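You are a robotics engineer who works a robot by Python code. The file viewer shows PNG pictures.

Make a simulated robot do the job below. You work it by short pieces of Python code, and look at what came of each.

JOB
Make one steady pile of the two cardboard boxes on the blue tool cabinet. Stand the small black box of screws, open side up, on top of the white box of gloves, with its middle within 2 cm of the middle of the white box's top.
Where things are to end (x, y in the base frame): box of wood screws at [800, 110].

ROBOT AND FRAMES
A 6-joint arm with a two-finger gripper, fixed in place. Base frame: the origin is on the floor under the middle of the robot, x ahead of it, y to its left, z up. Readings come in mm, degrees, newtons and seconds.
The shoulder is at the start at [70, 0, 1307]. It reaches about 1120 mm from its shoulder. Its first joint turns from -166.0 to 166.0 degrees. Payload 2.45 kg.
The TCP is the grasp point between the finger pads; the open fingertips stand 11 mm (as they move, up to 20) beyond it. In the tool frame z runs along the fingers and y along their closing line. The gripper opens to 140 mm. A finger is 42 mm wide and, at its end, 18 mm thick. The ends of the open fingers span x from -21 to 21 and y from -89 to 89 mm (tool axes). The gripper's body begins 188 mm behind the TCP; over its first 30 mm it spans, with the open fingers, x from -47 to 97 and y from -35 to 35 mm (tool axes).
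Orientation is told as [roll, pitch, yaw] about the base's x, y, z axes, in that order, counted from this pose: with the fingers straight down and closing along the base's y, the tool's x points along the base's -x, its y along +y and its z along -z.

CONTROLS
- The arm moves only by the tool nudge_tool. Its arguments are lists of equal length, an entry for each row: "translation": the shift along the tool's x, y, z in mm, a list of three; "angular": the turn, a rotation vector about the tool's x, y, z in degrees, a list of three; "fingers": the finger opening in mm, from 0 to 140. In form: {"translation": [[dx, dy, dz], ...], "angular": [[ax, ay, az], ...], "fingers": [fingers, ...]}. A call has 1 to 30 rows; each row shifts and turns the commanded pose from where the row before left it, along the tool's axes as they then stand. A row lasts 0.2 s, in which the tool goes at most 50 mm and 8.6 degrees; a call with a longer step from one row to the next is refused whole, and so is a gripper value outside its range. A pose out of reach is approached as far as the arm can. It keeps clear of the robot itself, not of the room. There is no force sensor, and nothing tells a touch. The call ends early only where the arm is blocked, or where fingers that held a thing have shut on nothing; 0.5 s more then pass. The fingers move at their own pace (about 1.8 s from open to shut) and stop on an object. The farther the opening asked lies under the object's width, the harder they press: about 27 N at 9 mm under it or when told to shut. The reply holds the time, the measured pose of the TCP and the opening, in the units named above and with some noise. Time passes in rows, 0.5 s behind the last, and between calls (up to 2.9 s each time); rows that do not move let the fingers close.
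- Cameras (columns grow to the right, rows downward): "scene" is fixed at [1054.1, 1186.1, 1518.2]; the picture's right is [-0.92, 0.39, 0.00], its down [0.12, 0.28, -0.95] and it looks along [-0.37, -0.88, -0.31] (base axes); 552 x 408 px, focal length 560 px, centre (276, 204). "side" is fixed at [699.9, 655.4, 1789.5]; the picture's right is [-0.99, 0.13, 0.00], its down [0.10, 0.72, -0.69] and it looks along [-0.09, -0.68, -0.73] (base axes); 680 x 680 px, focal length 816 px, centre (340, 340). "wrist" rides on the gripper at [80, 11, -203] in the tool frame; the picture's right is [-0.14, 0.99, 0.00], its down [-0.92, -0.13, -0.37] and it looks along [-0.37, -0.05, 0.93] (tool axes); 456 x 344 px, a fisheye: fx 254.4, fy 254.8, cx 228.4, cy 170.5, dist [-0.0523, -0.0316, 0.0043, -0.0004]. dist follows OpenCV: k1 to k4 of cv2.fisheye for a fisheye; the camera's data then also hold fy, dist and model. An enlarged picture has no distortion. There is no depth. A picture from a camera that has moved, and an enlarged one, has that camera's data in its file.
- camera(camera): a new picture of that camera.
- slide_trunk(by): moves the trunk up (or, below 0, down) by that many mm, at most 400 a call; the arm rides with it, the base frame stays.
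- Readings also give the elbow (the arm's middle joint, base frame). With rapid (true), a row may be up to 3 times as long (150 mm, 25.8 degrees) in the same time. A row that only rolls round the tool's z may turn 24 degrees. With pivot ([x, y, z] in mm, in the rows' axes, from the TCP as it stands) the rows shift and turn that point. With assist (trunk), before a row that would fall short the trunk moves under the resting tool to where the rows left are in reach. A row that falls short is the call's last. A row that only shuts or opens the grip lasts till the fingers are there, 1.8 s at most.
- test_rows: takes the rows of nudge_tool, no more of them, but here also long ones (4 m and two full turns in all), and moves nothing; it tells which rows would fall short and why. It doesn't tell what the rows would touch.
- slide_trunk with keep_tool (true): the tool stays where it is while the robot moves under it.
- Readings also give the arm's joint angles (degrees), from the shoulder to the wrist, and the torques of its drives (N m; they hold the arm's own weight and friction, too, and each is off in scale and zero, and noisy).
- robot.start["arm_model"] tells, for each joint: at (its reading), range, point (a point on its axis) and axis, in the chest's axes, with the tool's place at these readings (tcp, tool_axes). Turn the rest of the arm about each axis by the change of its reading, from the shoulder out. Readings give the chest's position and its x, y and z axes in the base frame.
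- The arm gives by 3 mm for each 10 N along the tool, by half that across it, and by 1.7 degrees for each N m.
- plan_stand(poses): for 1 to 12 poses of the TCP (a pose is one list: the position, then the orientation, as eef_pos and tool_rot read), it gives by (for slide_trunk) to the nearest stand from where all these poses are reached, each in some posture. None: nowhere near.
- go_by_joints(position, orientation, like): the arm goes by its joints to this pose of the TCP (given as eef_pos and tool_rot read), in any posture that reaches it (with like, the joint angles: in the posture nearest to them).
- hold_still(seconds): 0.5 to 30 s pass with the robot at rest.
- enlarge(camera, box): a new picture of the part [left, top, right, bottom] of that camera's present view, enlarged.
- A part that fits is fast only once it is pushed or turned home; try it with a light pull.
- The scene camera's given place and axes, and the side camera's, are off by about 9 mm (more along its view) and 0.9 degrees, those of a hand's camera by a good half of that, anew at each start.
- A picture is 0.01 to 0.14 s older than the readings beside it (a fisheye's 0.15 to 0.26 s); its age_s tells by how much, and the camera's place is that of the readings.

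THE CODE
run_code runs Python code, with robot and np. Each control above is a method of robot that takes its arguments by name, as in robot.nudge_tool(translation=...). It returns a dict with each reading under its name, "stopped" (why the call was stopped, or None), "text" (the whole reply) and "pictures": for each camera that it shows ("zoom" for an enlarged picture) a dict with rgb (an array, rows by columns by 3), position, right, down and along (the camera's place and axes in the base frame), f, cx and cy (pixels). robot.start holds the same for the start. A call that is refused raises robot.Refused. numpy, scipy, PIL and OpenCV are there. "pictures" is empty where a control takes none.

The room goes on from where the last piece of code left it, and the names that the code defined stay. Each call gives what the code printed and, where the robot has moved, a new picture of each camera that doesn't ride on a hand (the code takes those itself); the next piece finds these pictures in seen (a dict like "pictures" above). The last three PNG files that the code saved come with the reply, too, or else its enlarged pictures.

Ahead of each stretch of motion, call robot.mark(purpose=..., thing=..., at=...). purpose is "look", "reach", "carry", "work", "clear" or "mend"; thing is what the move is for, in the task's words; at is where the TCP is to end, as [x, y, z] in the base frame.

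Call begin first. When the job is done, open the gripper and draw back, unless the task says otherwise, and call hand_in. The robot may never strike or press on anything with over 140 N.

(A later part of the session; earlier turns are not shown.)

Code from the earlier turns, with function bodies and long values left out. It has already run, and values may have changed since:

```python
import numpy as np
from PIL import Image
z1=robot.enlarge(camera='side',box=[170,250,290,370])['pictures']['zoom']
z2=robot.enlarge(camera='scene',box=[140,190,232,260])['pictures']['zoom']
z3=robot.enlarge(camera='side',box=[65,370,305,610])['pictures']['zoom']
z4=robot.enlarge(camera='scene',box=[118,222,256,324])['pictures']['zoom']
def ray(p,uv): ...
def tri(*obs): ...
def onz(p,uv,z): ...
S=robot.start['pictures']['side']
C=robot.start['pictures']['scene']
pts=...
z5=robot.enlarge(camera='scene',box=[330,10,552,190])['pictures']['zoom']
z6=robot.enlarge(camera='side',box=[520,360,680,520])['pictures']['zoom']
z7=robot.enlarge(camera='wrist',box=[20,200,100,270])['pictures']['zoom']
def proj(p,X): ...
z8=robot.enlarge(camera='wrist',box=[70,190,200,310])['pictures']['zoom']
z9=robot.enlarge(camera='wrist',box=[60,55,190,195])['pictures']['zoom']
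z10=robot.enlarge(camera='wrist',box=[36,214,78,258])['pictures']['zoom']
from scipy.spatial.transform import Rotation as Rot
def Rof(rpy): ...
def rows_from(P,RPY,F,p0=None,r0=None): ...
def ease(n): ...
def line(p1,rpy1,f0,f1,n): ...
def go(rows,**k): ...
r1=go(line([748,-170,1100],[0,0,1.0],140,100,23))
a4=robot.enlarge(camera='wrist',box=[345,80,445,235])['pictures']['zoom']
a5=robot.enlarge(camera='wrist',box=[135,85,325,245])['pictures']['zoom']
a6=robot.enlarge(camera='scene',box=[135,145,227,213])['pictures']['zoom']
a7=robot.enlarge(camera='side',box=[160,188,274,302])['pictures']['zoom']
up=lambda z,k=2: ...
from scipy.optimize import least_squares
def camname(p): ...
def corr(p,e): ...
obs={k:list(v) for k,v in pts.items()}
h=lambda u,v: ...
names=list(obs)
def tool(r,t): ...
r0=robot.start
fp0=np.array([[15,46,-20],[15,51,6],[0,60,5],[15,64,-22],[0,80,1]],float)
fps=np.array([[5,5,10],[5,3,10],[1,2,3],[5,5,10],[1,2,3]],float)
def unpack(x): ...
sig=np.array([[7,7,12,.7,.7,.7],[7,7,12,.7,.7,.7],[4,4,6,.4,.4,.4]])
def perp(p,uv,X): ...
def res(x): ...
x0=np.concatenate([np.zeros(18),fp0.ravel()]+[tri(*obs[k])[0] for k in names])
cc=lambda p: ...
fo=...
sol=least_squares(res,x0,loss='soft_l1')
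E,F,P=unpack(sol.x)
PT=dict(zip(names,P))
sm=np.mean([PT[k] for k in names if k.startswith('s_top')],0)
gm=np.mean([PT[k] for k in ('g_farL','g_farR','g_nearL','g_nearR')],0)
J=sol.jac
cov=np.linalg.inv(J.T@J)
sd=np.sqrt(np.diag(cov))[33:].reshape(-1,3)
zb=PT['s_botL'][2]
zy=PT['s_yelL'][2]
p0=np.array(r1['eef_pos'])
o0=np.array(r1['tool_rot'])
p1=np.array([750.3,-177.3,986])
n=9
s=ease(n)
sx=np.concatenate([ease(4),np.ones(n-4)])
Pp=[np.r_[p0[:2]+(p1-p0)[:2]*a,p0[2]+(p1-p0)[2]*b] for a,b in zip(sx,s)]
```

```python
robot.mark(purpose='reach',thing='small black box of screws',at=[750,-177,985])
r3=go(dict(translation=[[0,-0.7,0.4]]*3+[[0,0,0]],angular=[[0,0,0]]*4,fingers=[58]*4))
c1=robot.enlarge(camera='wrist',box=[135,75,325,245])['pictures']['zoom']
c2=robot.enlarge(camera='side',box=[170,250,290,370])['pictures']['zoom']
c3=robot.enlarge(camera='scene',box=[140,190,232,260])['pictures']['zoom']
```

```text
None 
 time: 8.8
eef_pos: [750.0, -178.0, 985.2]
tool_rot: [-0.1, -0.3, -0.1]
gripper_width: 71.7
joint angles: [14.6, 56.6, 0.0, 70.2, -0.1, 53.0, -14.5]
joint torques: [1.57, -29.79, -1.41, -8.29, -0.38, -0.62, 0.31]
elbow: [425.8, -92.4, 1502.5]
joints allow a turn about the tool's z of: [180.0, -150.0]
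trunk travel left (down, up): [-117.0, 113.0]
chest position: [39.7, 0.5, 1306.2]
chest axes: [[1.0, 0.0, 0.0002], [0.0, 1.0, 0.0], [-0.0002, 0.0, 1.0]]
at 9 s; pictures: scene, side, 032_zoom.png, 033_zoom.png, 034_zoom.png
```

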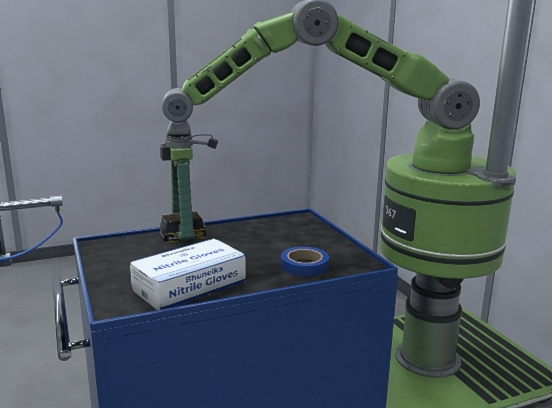

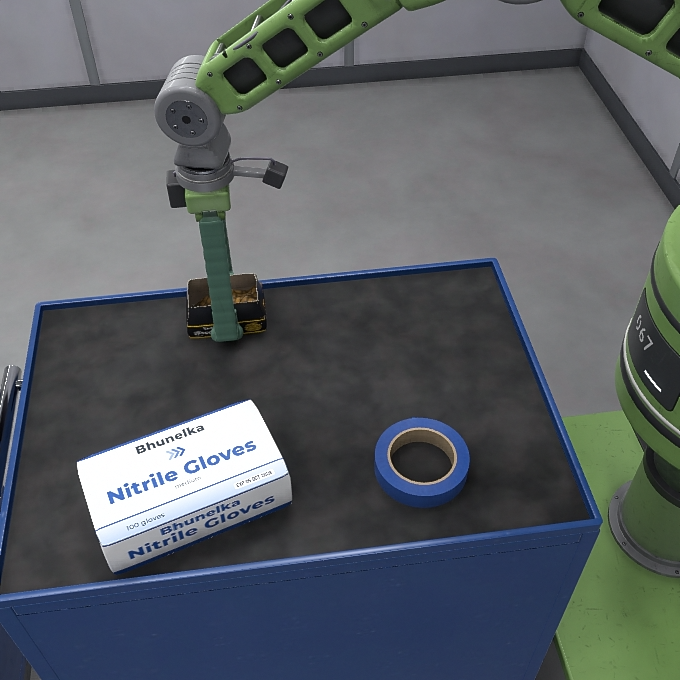

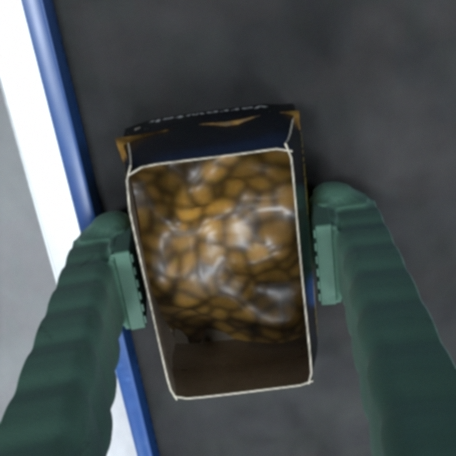

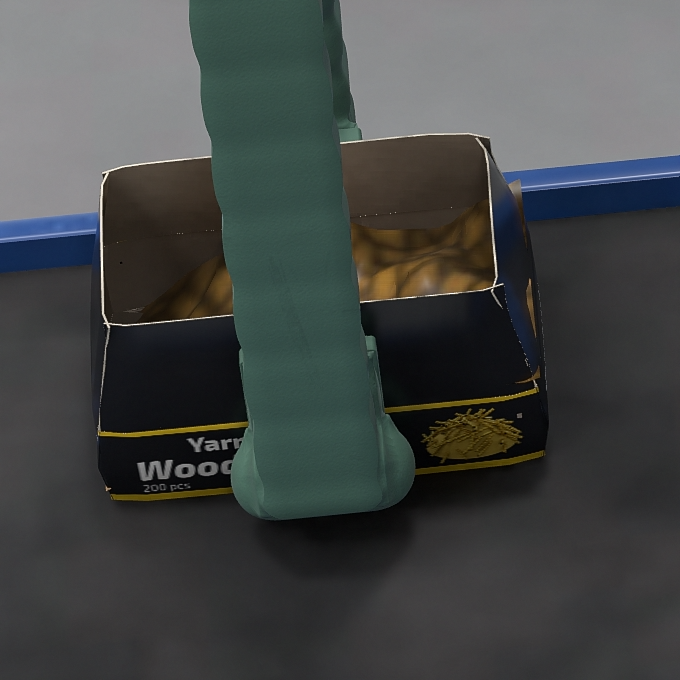

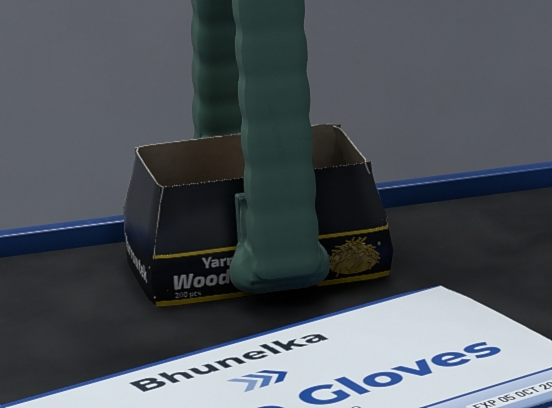

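```python
robot.mark(purpose='carry',thing='small black box of screws',at=[804.5,113,1064])
p0=np.array(r3['eef_pos']);o0=np.array(r3['tool_rot'])
B=np.array([p0,[750,-178,1115],[804.5,113,1135],[804.5,113,1064]])
t=np.linspace(0,1,400)[:,None];cur=(1-t)**3*B[0]+3*(1-t)**2*t*B[1]+3*(1-t)*t**2*B[2]+t**3*B[3]
L=np.r_[0,np.cumsum(np.linalg.norm(np.diff(cur,axis=0),axis=1))];n=20
Pp=np.array([[np.interp(k*L[-1],L,cur[:,j]) for j in range(3)] for k in ease(n)])
fr=(Pp[:,1]-p0[1])/(113-p0[1])
print(Pp)
r4=go(rows_from(Pp,[[o0[0],o0[1],o0[2]+17.3*a] for a in fr],[58]*n))
d1=robot.enlarge(camera='wrist',box=[80,10,380,310])['pictures']['zoom']
d2=robot.enlarge(camera='side',box=[65,340,305,580])['pictures']['zoom']
d3=robot.enlarge(camera='scene',box=[118,205,256,307])['pictures']['zoom']
Image.fromarray(up(d1)).save('d1.png');Image.fromarray(d2['rgb']).save('d2.png');Image.fromarray(up(d3)).save('d3.png')
```

```text
[[ 750.01 -177.97  987.47]
 [ 750.09 -177.52  994.2 ]
 [ 750.45 -175.59 1005.08]
 [ 751.39 -170.6  1019.29]
 [ 753.18 -161.04 1035.31]
 [ 755.93 -146.31 1051.36]
 [ 759.58 -126.87 1066.03]
 [ 763.91 -103.71 1078.57]
 [ 768.74  -77.94 1088.68]
 [ 773.86  -50.62 1096.29]
 [ 779.08  -22.74 1101.41]
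 [ 784.23    4.76 1104.06]
 [ 789.14   31.01 1104.3 ]
 [ 793.66   55.14 1102.16]
 [ 797.62   76.27 1097.65]
 [ 800.83   93.43 1090.8 ]
 [ 803.08  105.41 1081.98]
 [ 804.19  111.37 1072.81]
 [ 804.48  112.9  1066.27]
 [ 804.5   113.   1064.  ]]
None 
 time: 13.2
eef_pos: [805.3, 112.2, 1064.2]
tool_rot: [-0.1, -0.4, 17.0]
gripper_width: 71.7
joint angles: [-8.7, 57.2, 0.0, 56.0, 0.0, 66.3, -8.4]
joint torques: [1.33, -36.2, -1.33, -11.58, 0.04, -0.21, 0.18]
elbow: [437.7, 56.7, 1499.2]
joints allow a turn about the tool's z of: [180.0, -160.0]
trunk travel left (down, up): [-117.0, 113.0]
chest position: [40.5, 0.5, 1306.2]
chest axes: [[1.0, 0.0, -0.0004], [0.0, 1.0, 0.0], [0.0004, 0.0, 1.0]]
at 13 s; pictures: scene, side, d1.png, d2.png, d3.png
```

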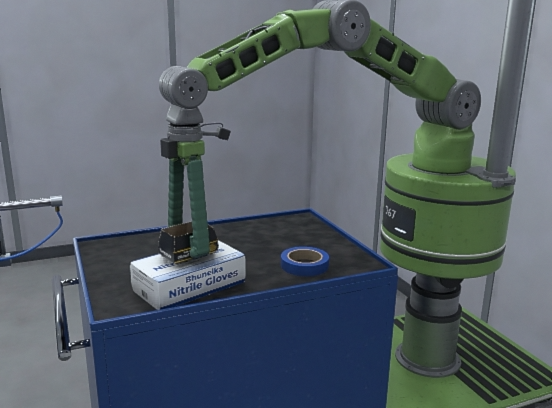

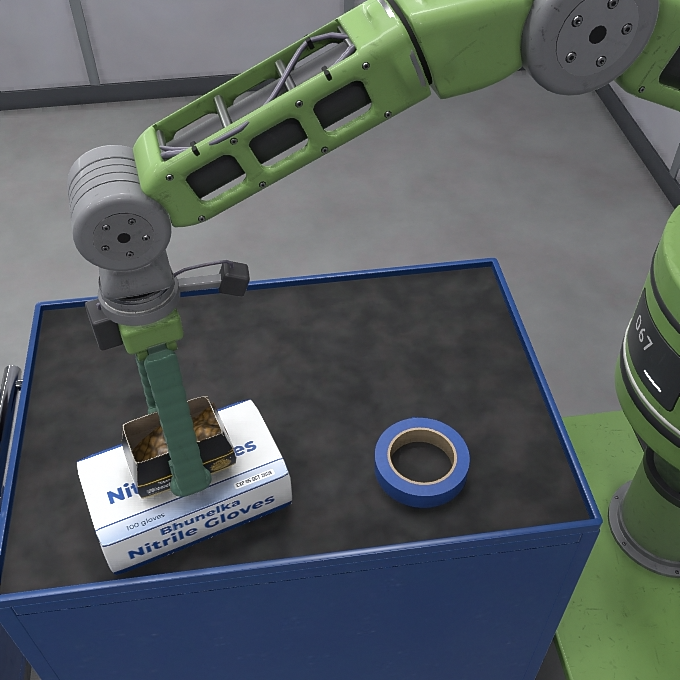

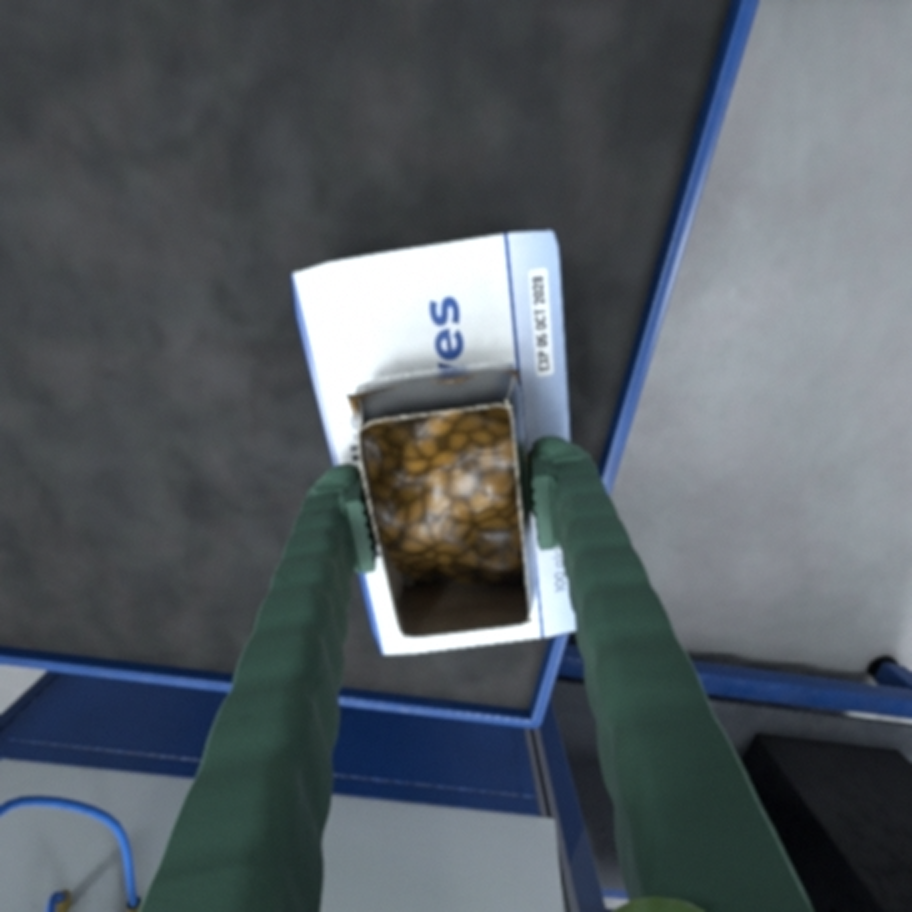

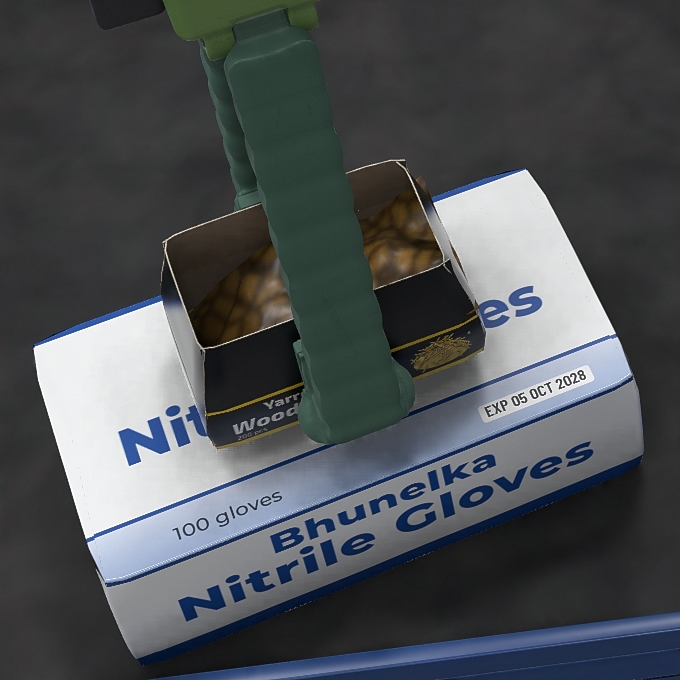

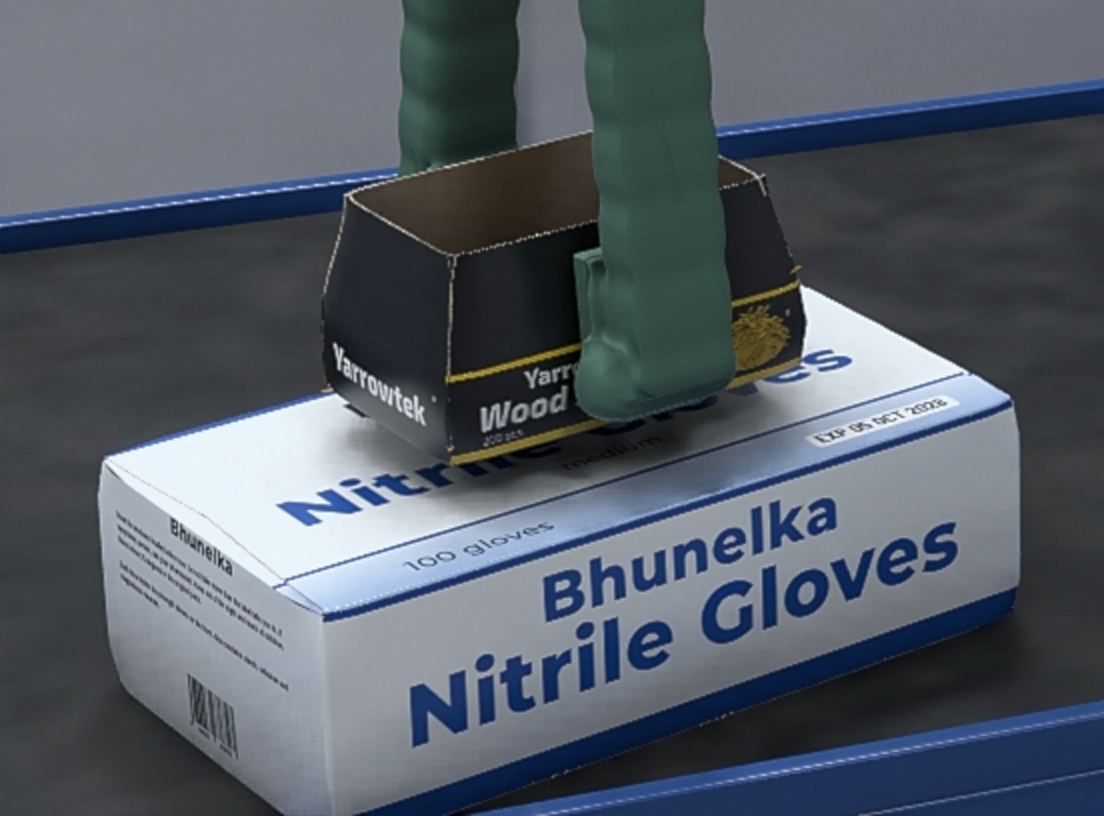

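```python
for k,(u,v) in {'botL':((217,449),h(451,465)),'botR':((484,350),h(802,365)),'topNL':((203,349),h(452,256)),'topNR':((446,263),h(760,178)),'topFL':((166,243),h(349,195)),'exp':((536,394),h(882,422))}.items():
    print(k,tri((cc(d2),u),(cc(d3),v)))
for uv in [(292,272),(554,230),(385,655),(541,322)]: print(onz(cc(d1),h(*uv),1023.7))
```

```text
botL (array([ 846.29,  157.54, 1038.28]), [np.float64(0.1733599386372307), np.float64(0.17335993863721344)])
botR (array([ 744.55,  126.69, 1037.86]), [np.float64(0.3477739109060501), np.float64(0.3477739109059517)])
topNL (array([ 841.79,  149.57, 1091.56]), [np.float64(0.19645800520175308), np.float64(0.19645800520151754)])
topNR (array([ 753.45,  122.82, 1091.04]), [np.float64(0.05326925546178469), np.float64(0.05326925546185727)])
topFL (array([ 857.2 ,   99.5 , 1092.07]), [np.float64(0.03247062941080287), np.float64(0.03247062941082639)])
exp (array([ 726.55,  140.24, 1023.9 ]), [np.float64(0.14859495736873685), np.float64(0.14859495736862896)])
[ 724.73   26.22 1023.7 ]
[ 690.08  137.23 1023.7 ]
[ 925.9   90.5 1023.7]
[ 727.55  140.2  1023.7 ]
at 13 s; pictures: none, as the robot has not moved
```

```python
robot.mark(purpose='carry',thing='small black box of screws',at=[805,113,1049.5])
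r5=go(line([805,113,1049.5],r4['tool_rot'],58,58,5))
e2=robot.enlarge(camera='side',box=[65,340,305,580])['pictures']['zoom']
e3=robot.enlarge(camera='scene',box=[118,205,256,307])['pictures']['zoom']
Image.fromarray(e2['rgb']).save('e2.png');Image.fromarray(up(e3)).save('e3.png')
```

```text
None 
 time: 14.3
eef_pos: [804.0, 114.1, 1051.7]
tool_rot: [0.0, -0.3, 17.1]
gripper_width: 71.7
joint angles: [-8.8, 58.1, 0.0, 56.2, -0.1, 65.4, -8.2]
joint torques: [2.86, -35.0, -1.42, -10.32, 0.43, -0.85, 0.09]
elbow: [440.3, 55.8, 1490.8]
joints allow a turn about the tool's z of: [180.0, -160.0]
trunk travel left (down, up): [-117.0, 113.0]
chest position: [40.0, 0.5, 1306.2]
chest axes: [[1.0, 0.0, 0.0], [0.0, 1.0, 0.0], [0.0, 0.0, 1.0]]
at 14 s; pictures: scene, side, e2.png, e3.png
```

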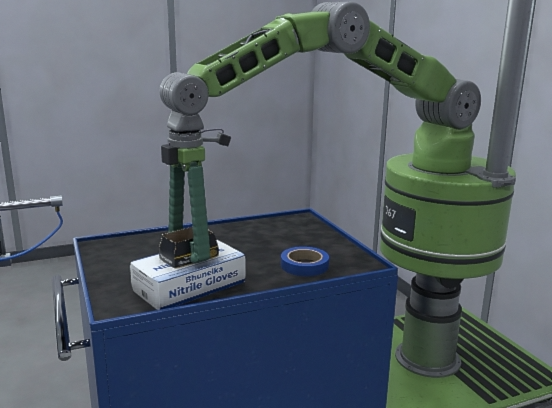

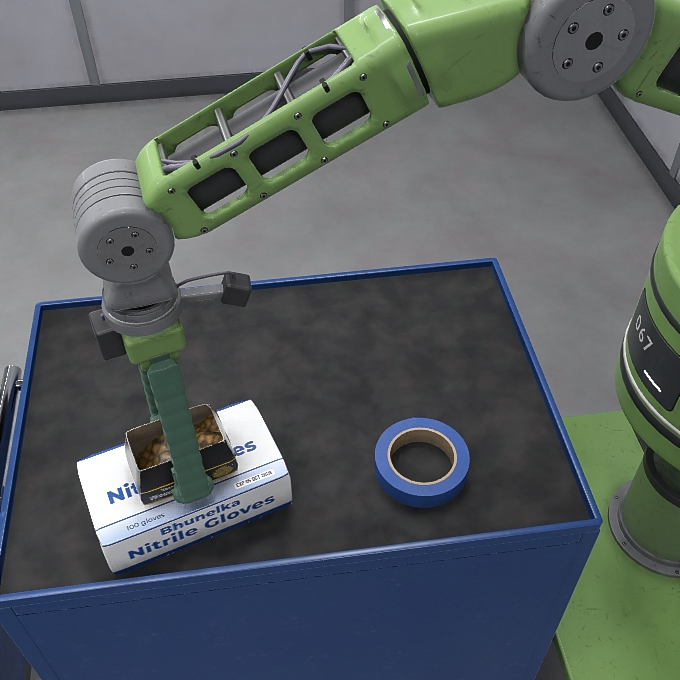

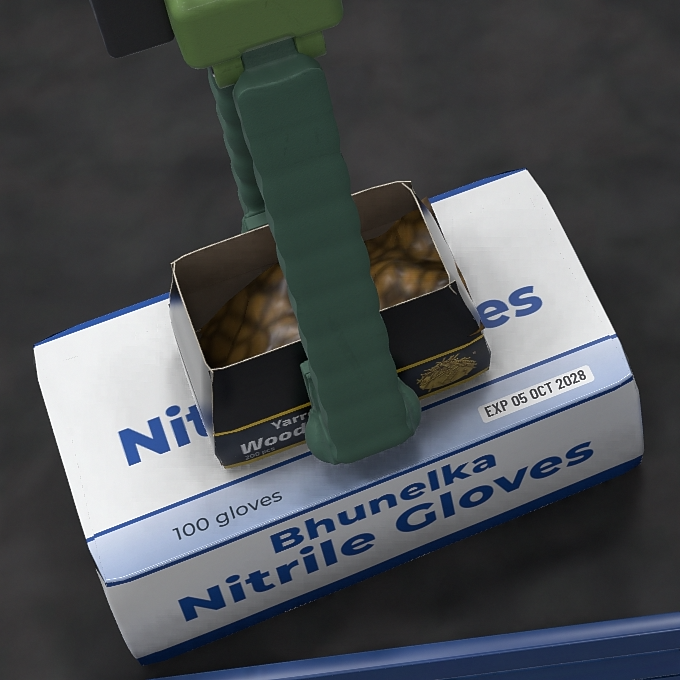

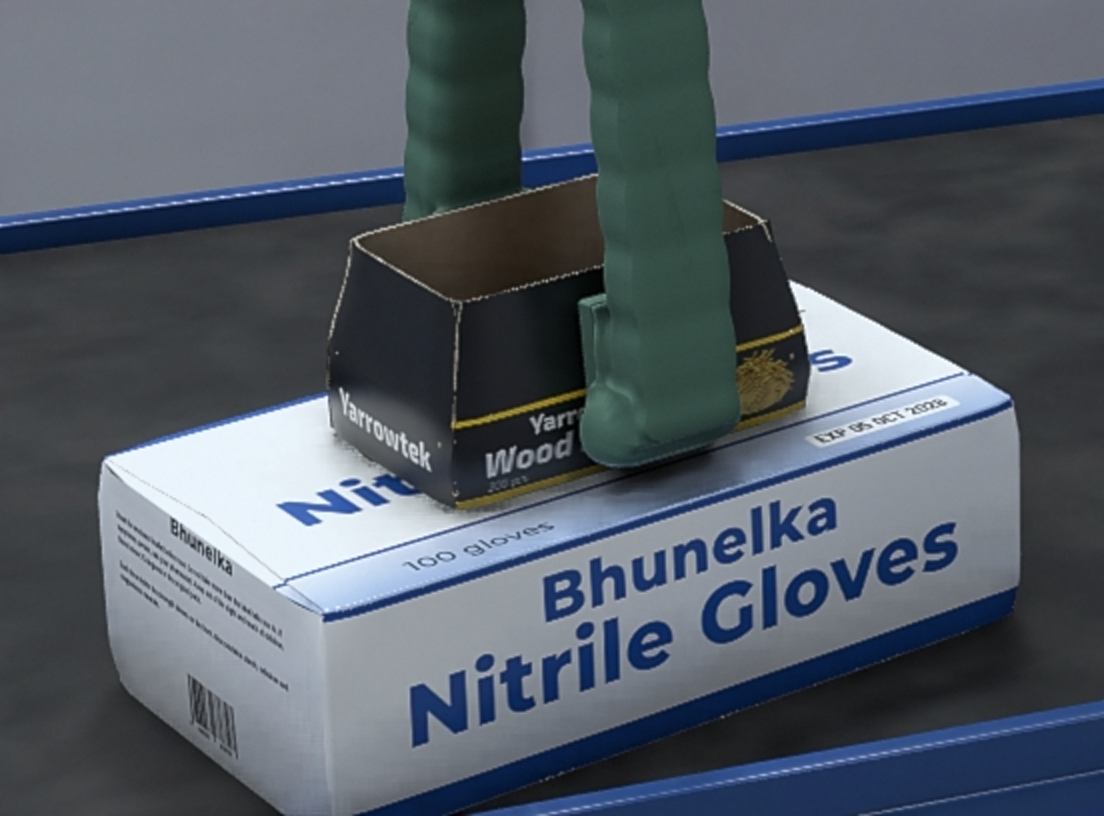

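```python
robot.mark(purpose='clear',thing='small black box of screws',at=[800,113,1170])
rw=line([800,113,1170],r5['tool_rot'],100,100,7)
rw=dict(translation=[[0,0,0]]+rw['translation'],angular=[[0,0,0]]+rw['angular'],fingers=[100]+rw['fingers'])
tt=robot.test_rows(**rw)['text'];print(tt)
if 'every row is in reach' in tt:
    r6=go(rw)
    f1=robot.enlarge(camera='wrist',box=[130,30,330,230])['pictures']['zoom']
    f2=robot.enlarge(camera='side',box=[65,340,305,580])['pictures']['zoom']
    f3=robot.enlarge(camera='scene',box=[118,205,256,307])['pictures']['zoom']
    Image.fromarray(up(f1)).save('f1.png');Image.fromarray(f2['rgb']).save('f2.png');Image.fromarray(up(f3)).save('f3.png')
```

```text
every row is in reach
None 
 time: 17.0
eef_pos: [800.6, 112.7, 1166.9]
tool_rot: [-0.1, -0.5, 17.0]
gripper_width: 99.1
joint angles: [-8.8, 52.0, 0.0, 50.5, 0.0, 77.0, -8.3]
joint torques: [2.2, -30.96, -1.52, -10.62, 0.06, -0.07, 0.17]
elbow: [416.8, 55.7, 1534.9]
joints allow a turn about the tool's z of: [180.0, -160.0]
trunk travel left (down, up): [-117.0, 113.0]
chest position: [40.1, 0.5, 1306.2]
chest axes: [[1.0, 0.0, -0.0001], [0.0, 1.0, 0.0], [0.0001, 0.0, 1.0]]
at 17 s; pictures: scene, side, f1.png, f2.png, f3.png
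```

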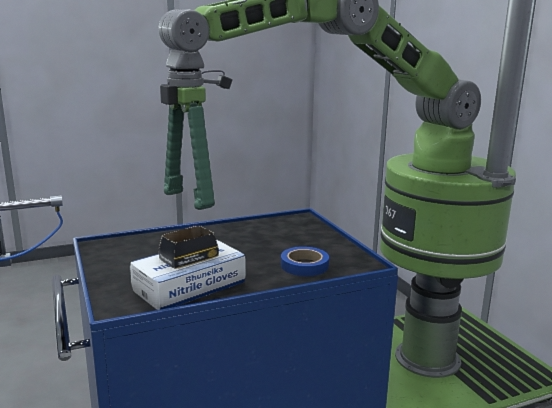

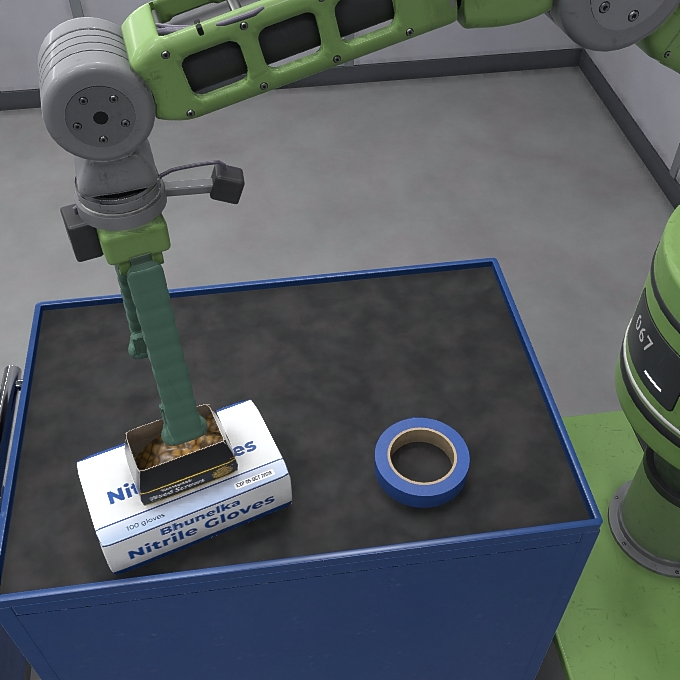

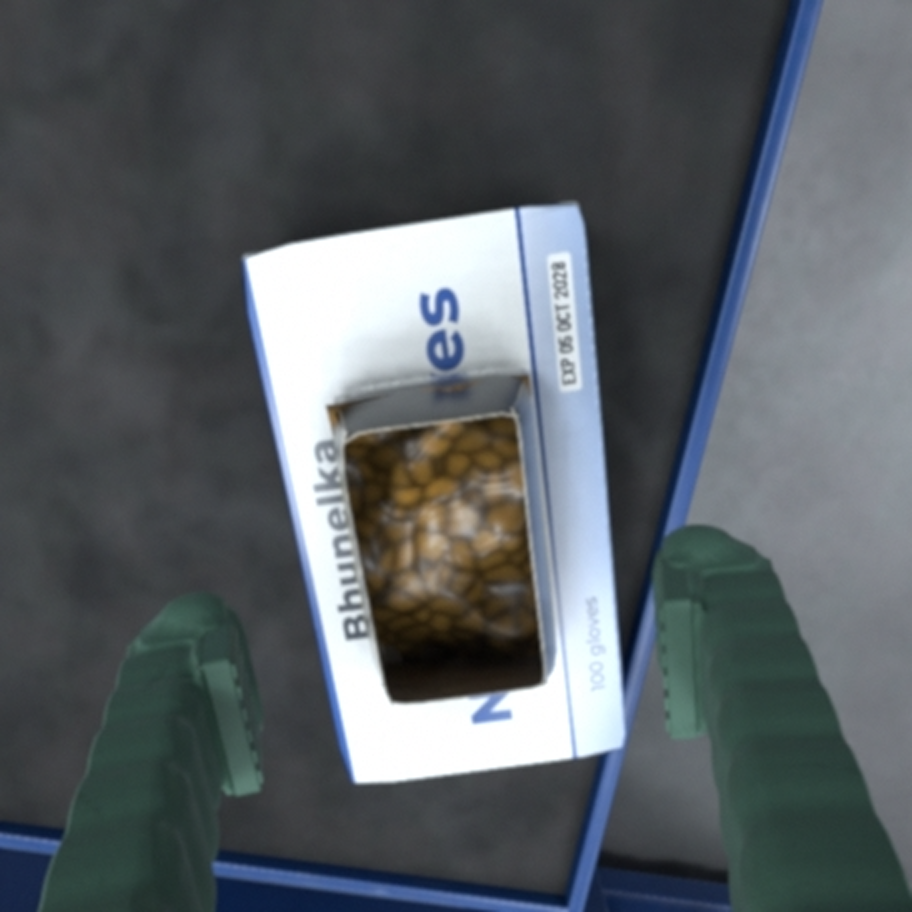

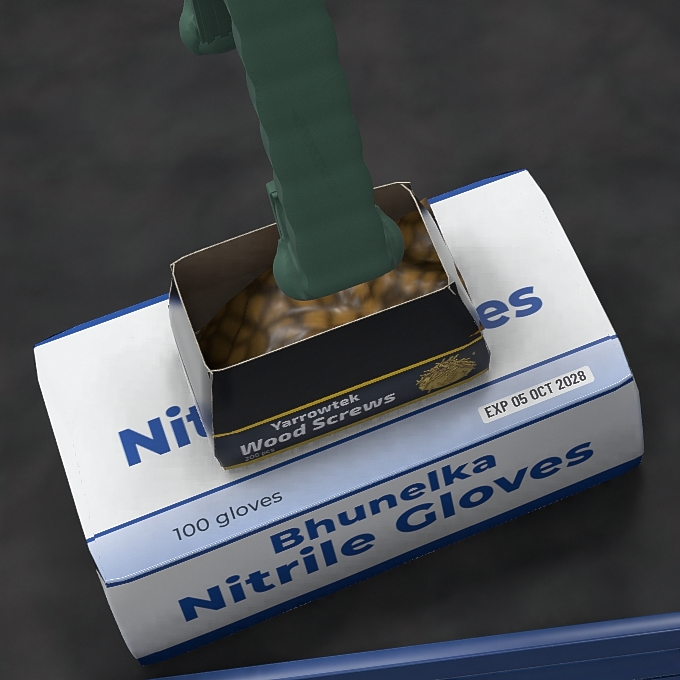

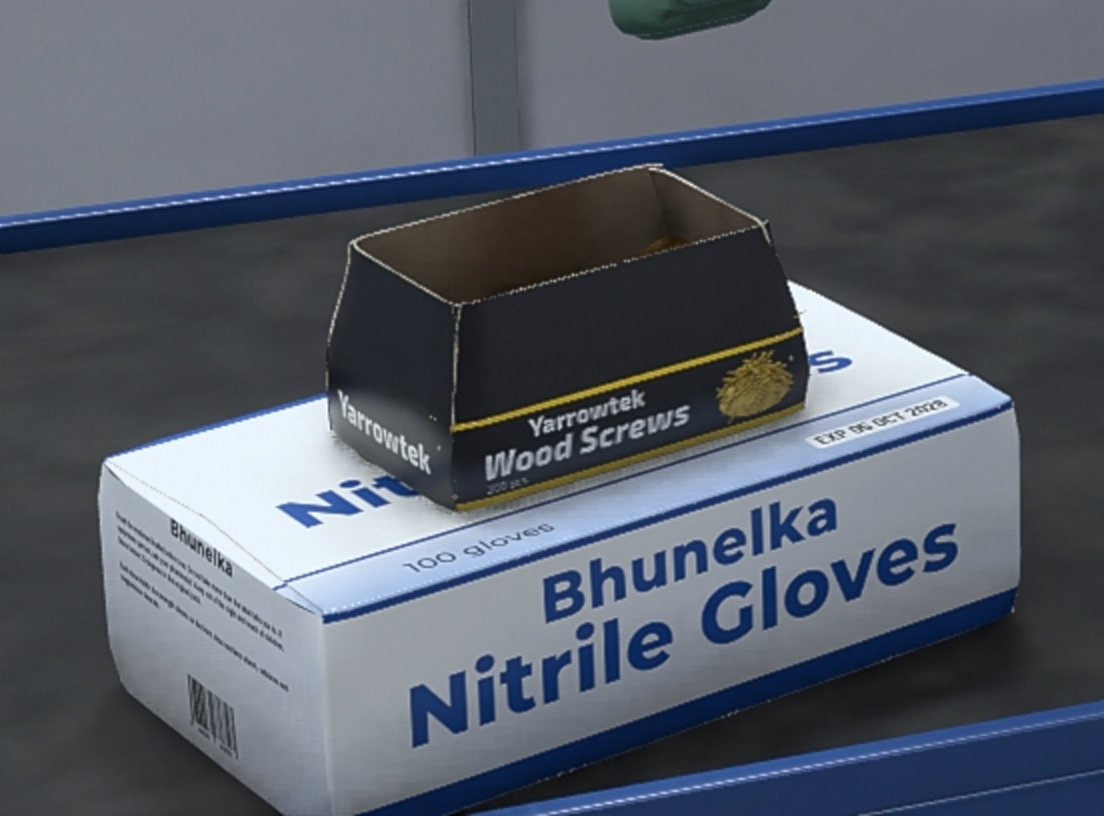

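```python
Q=[tri((cc(f2),u),(cc(f3),h(*v)),(cc(f1),h(*w)))[0] for u,v,w in [((174,264),(355,243),(391,700)),((211,370),(458,305),(545,683)),((451,285),(763,225),(516,415)),((404,183),(652,167),(346,436))]]
print(np.array(Q),np.mean(Q,0),gm,np.linalg.norm((np.mean(Q,0)-gm)[:2]))
```

```text
[[ 856.72  100.02 1079.09]
 [ 841.41  151.33 1079.51]
 [ 753.79  124.59 1078.82]
 [ 769.49   73.32 1079.21]] [ 805.35  112.31 1079.16] [ 805.66  113.59 1023.65] 1.3106628863719552
at 17 s; pictures: none, as the robot has not moved
```

Request:
hand_in()

```text
Handed in.
```

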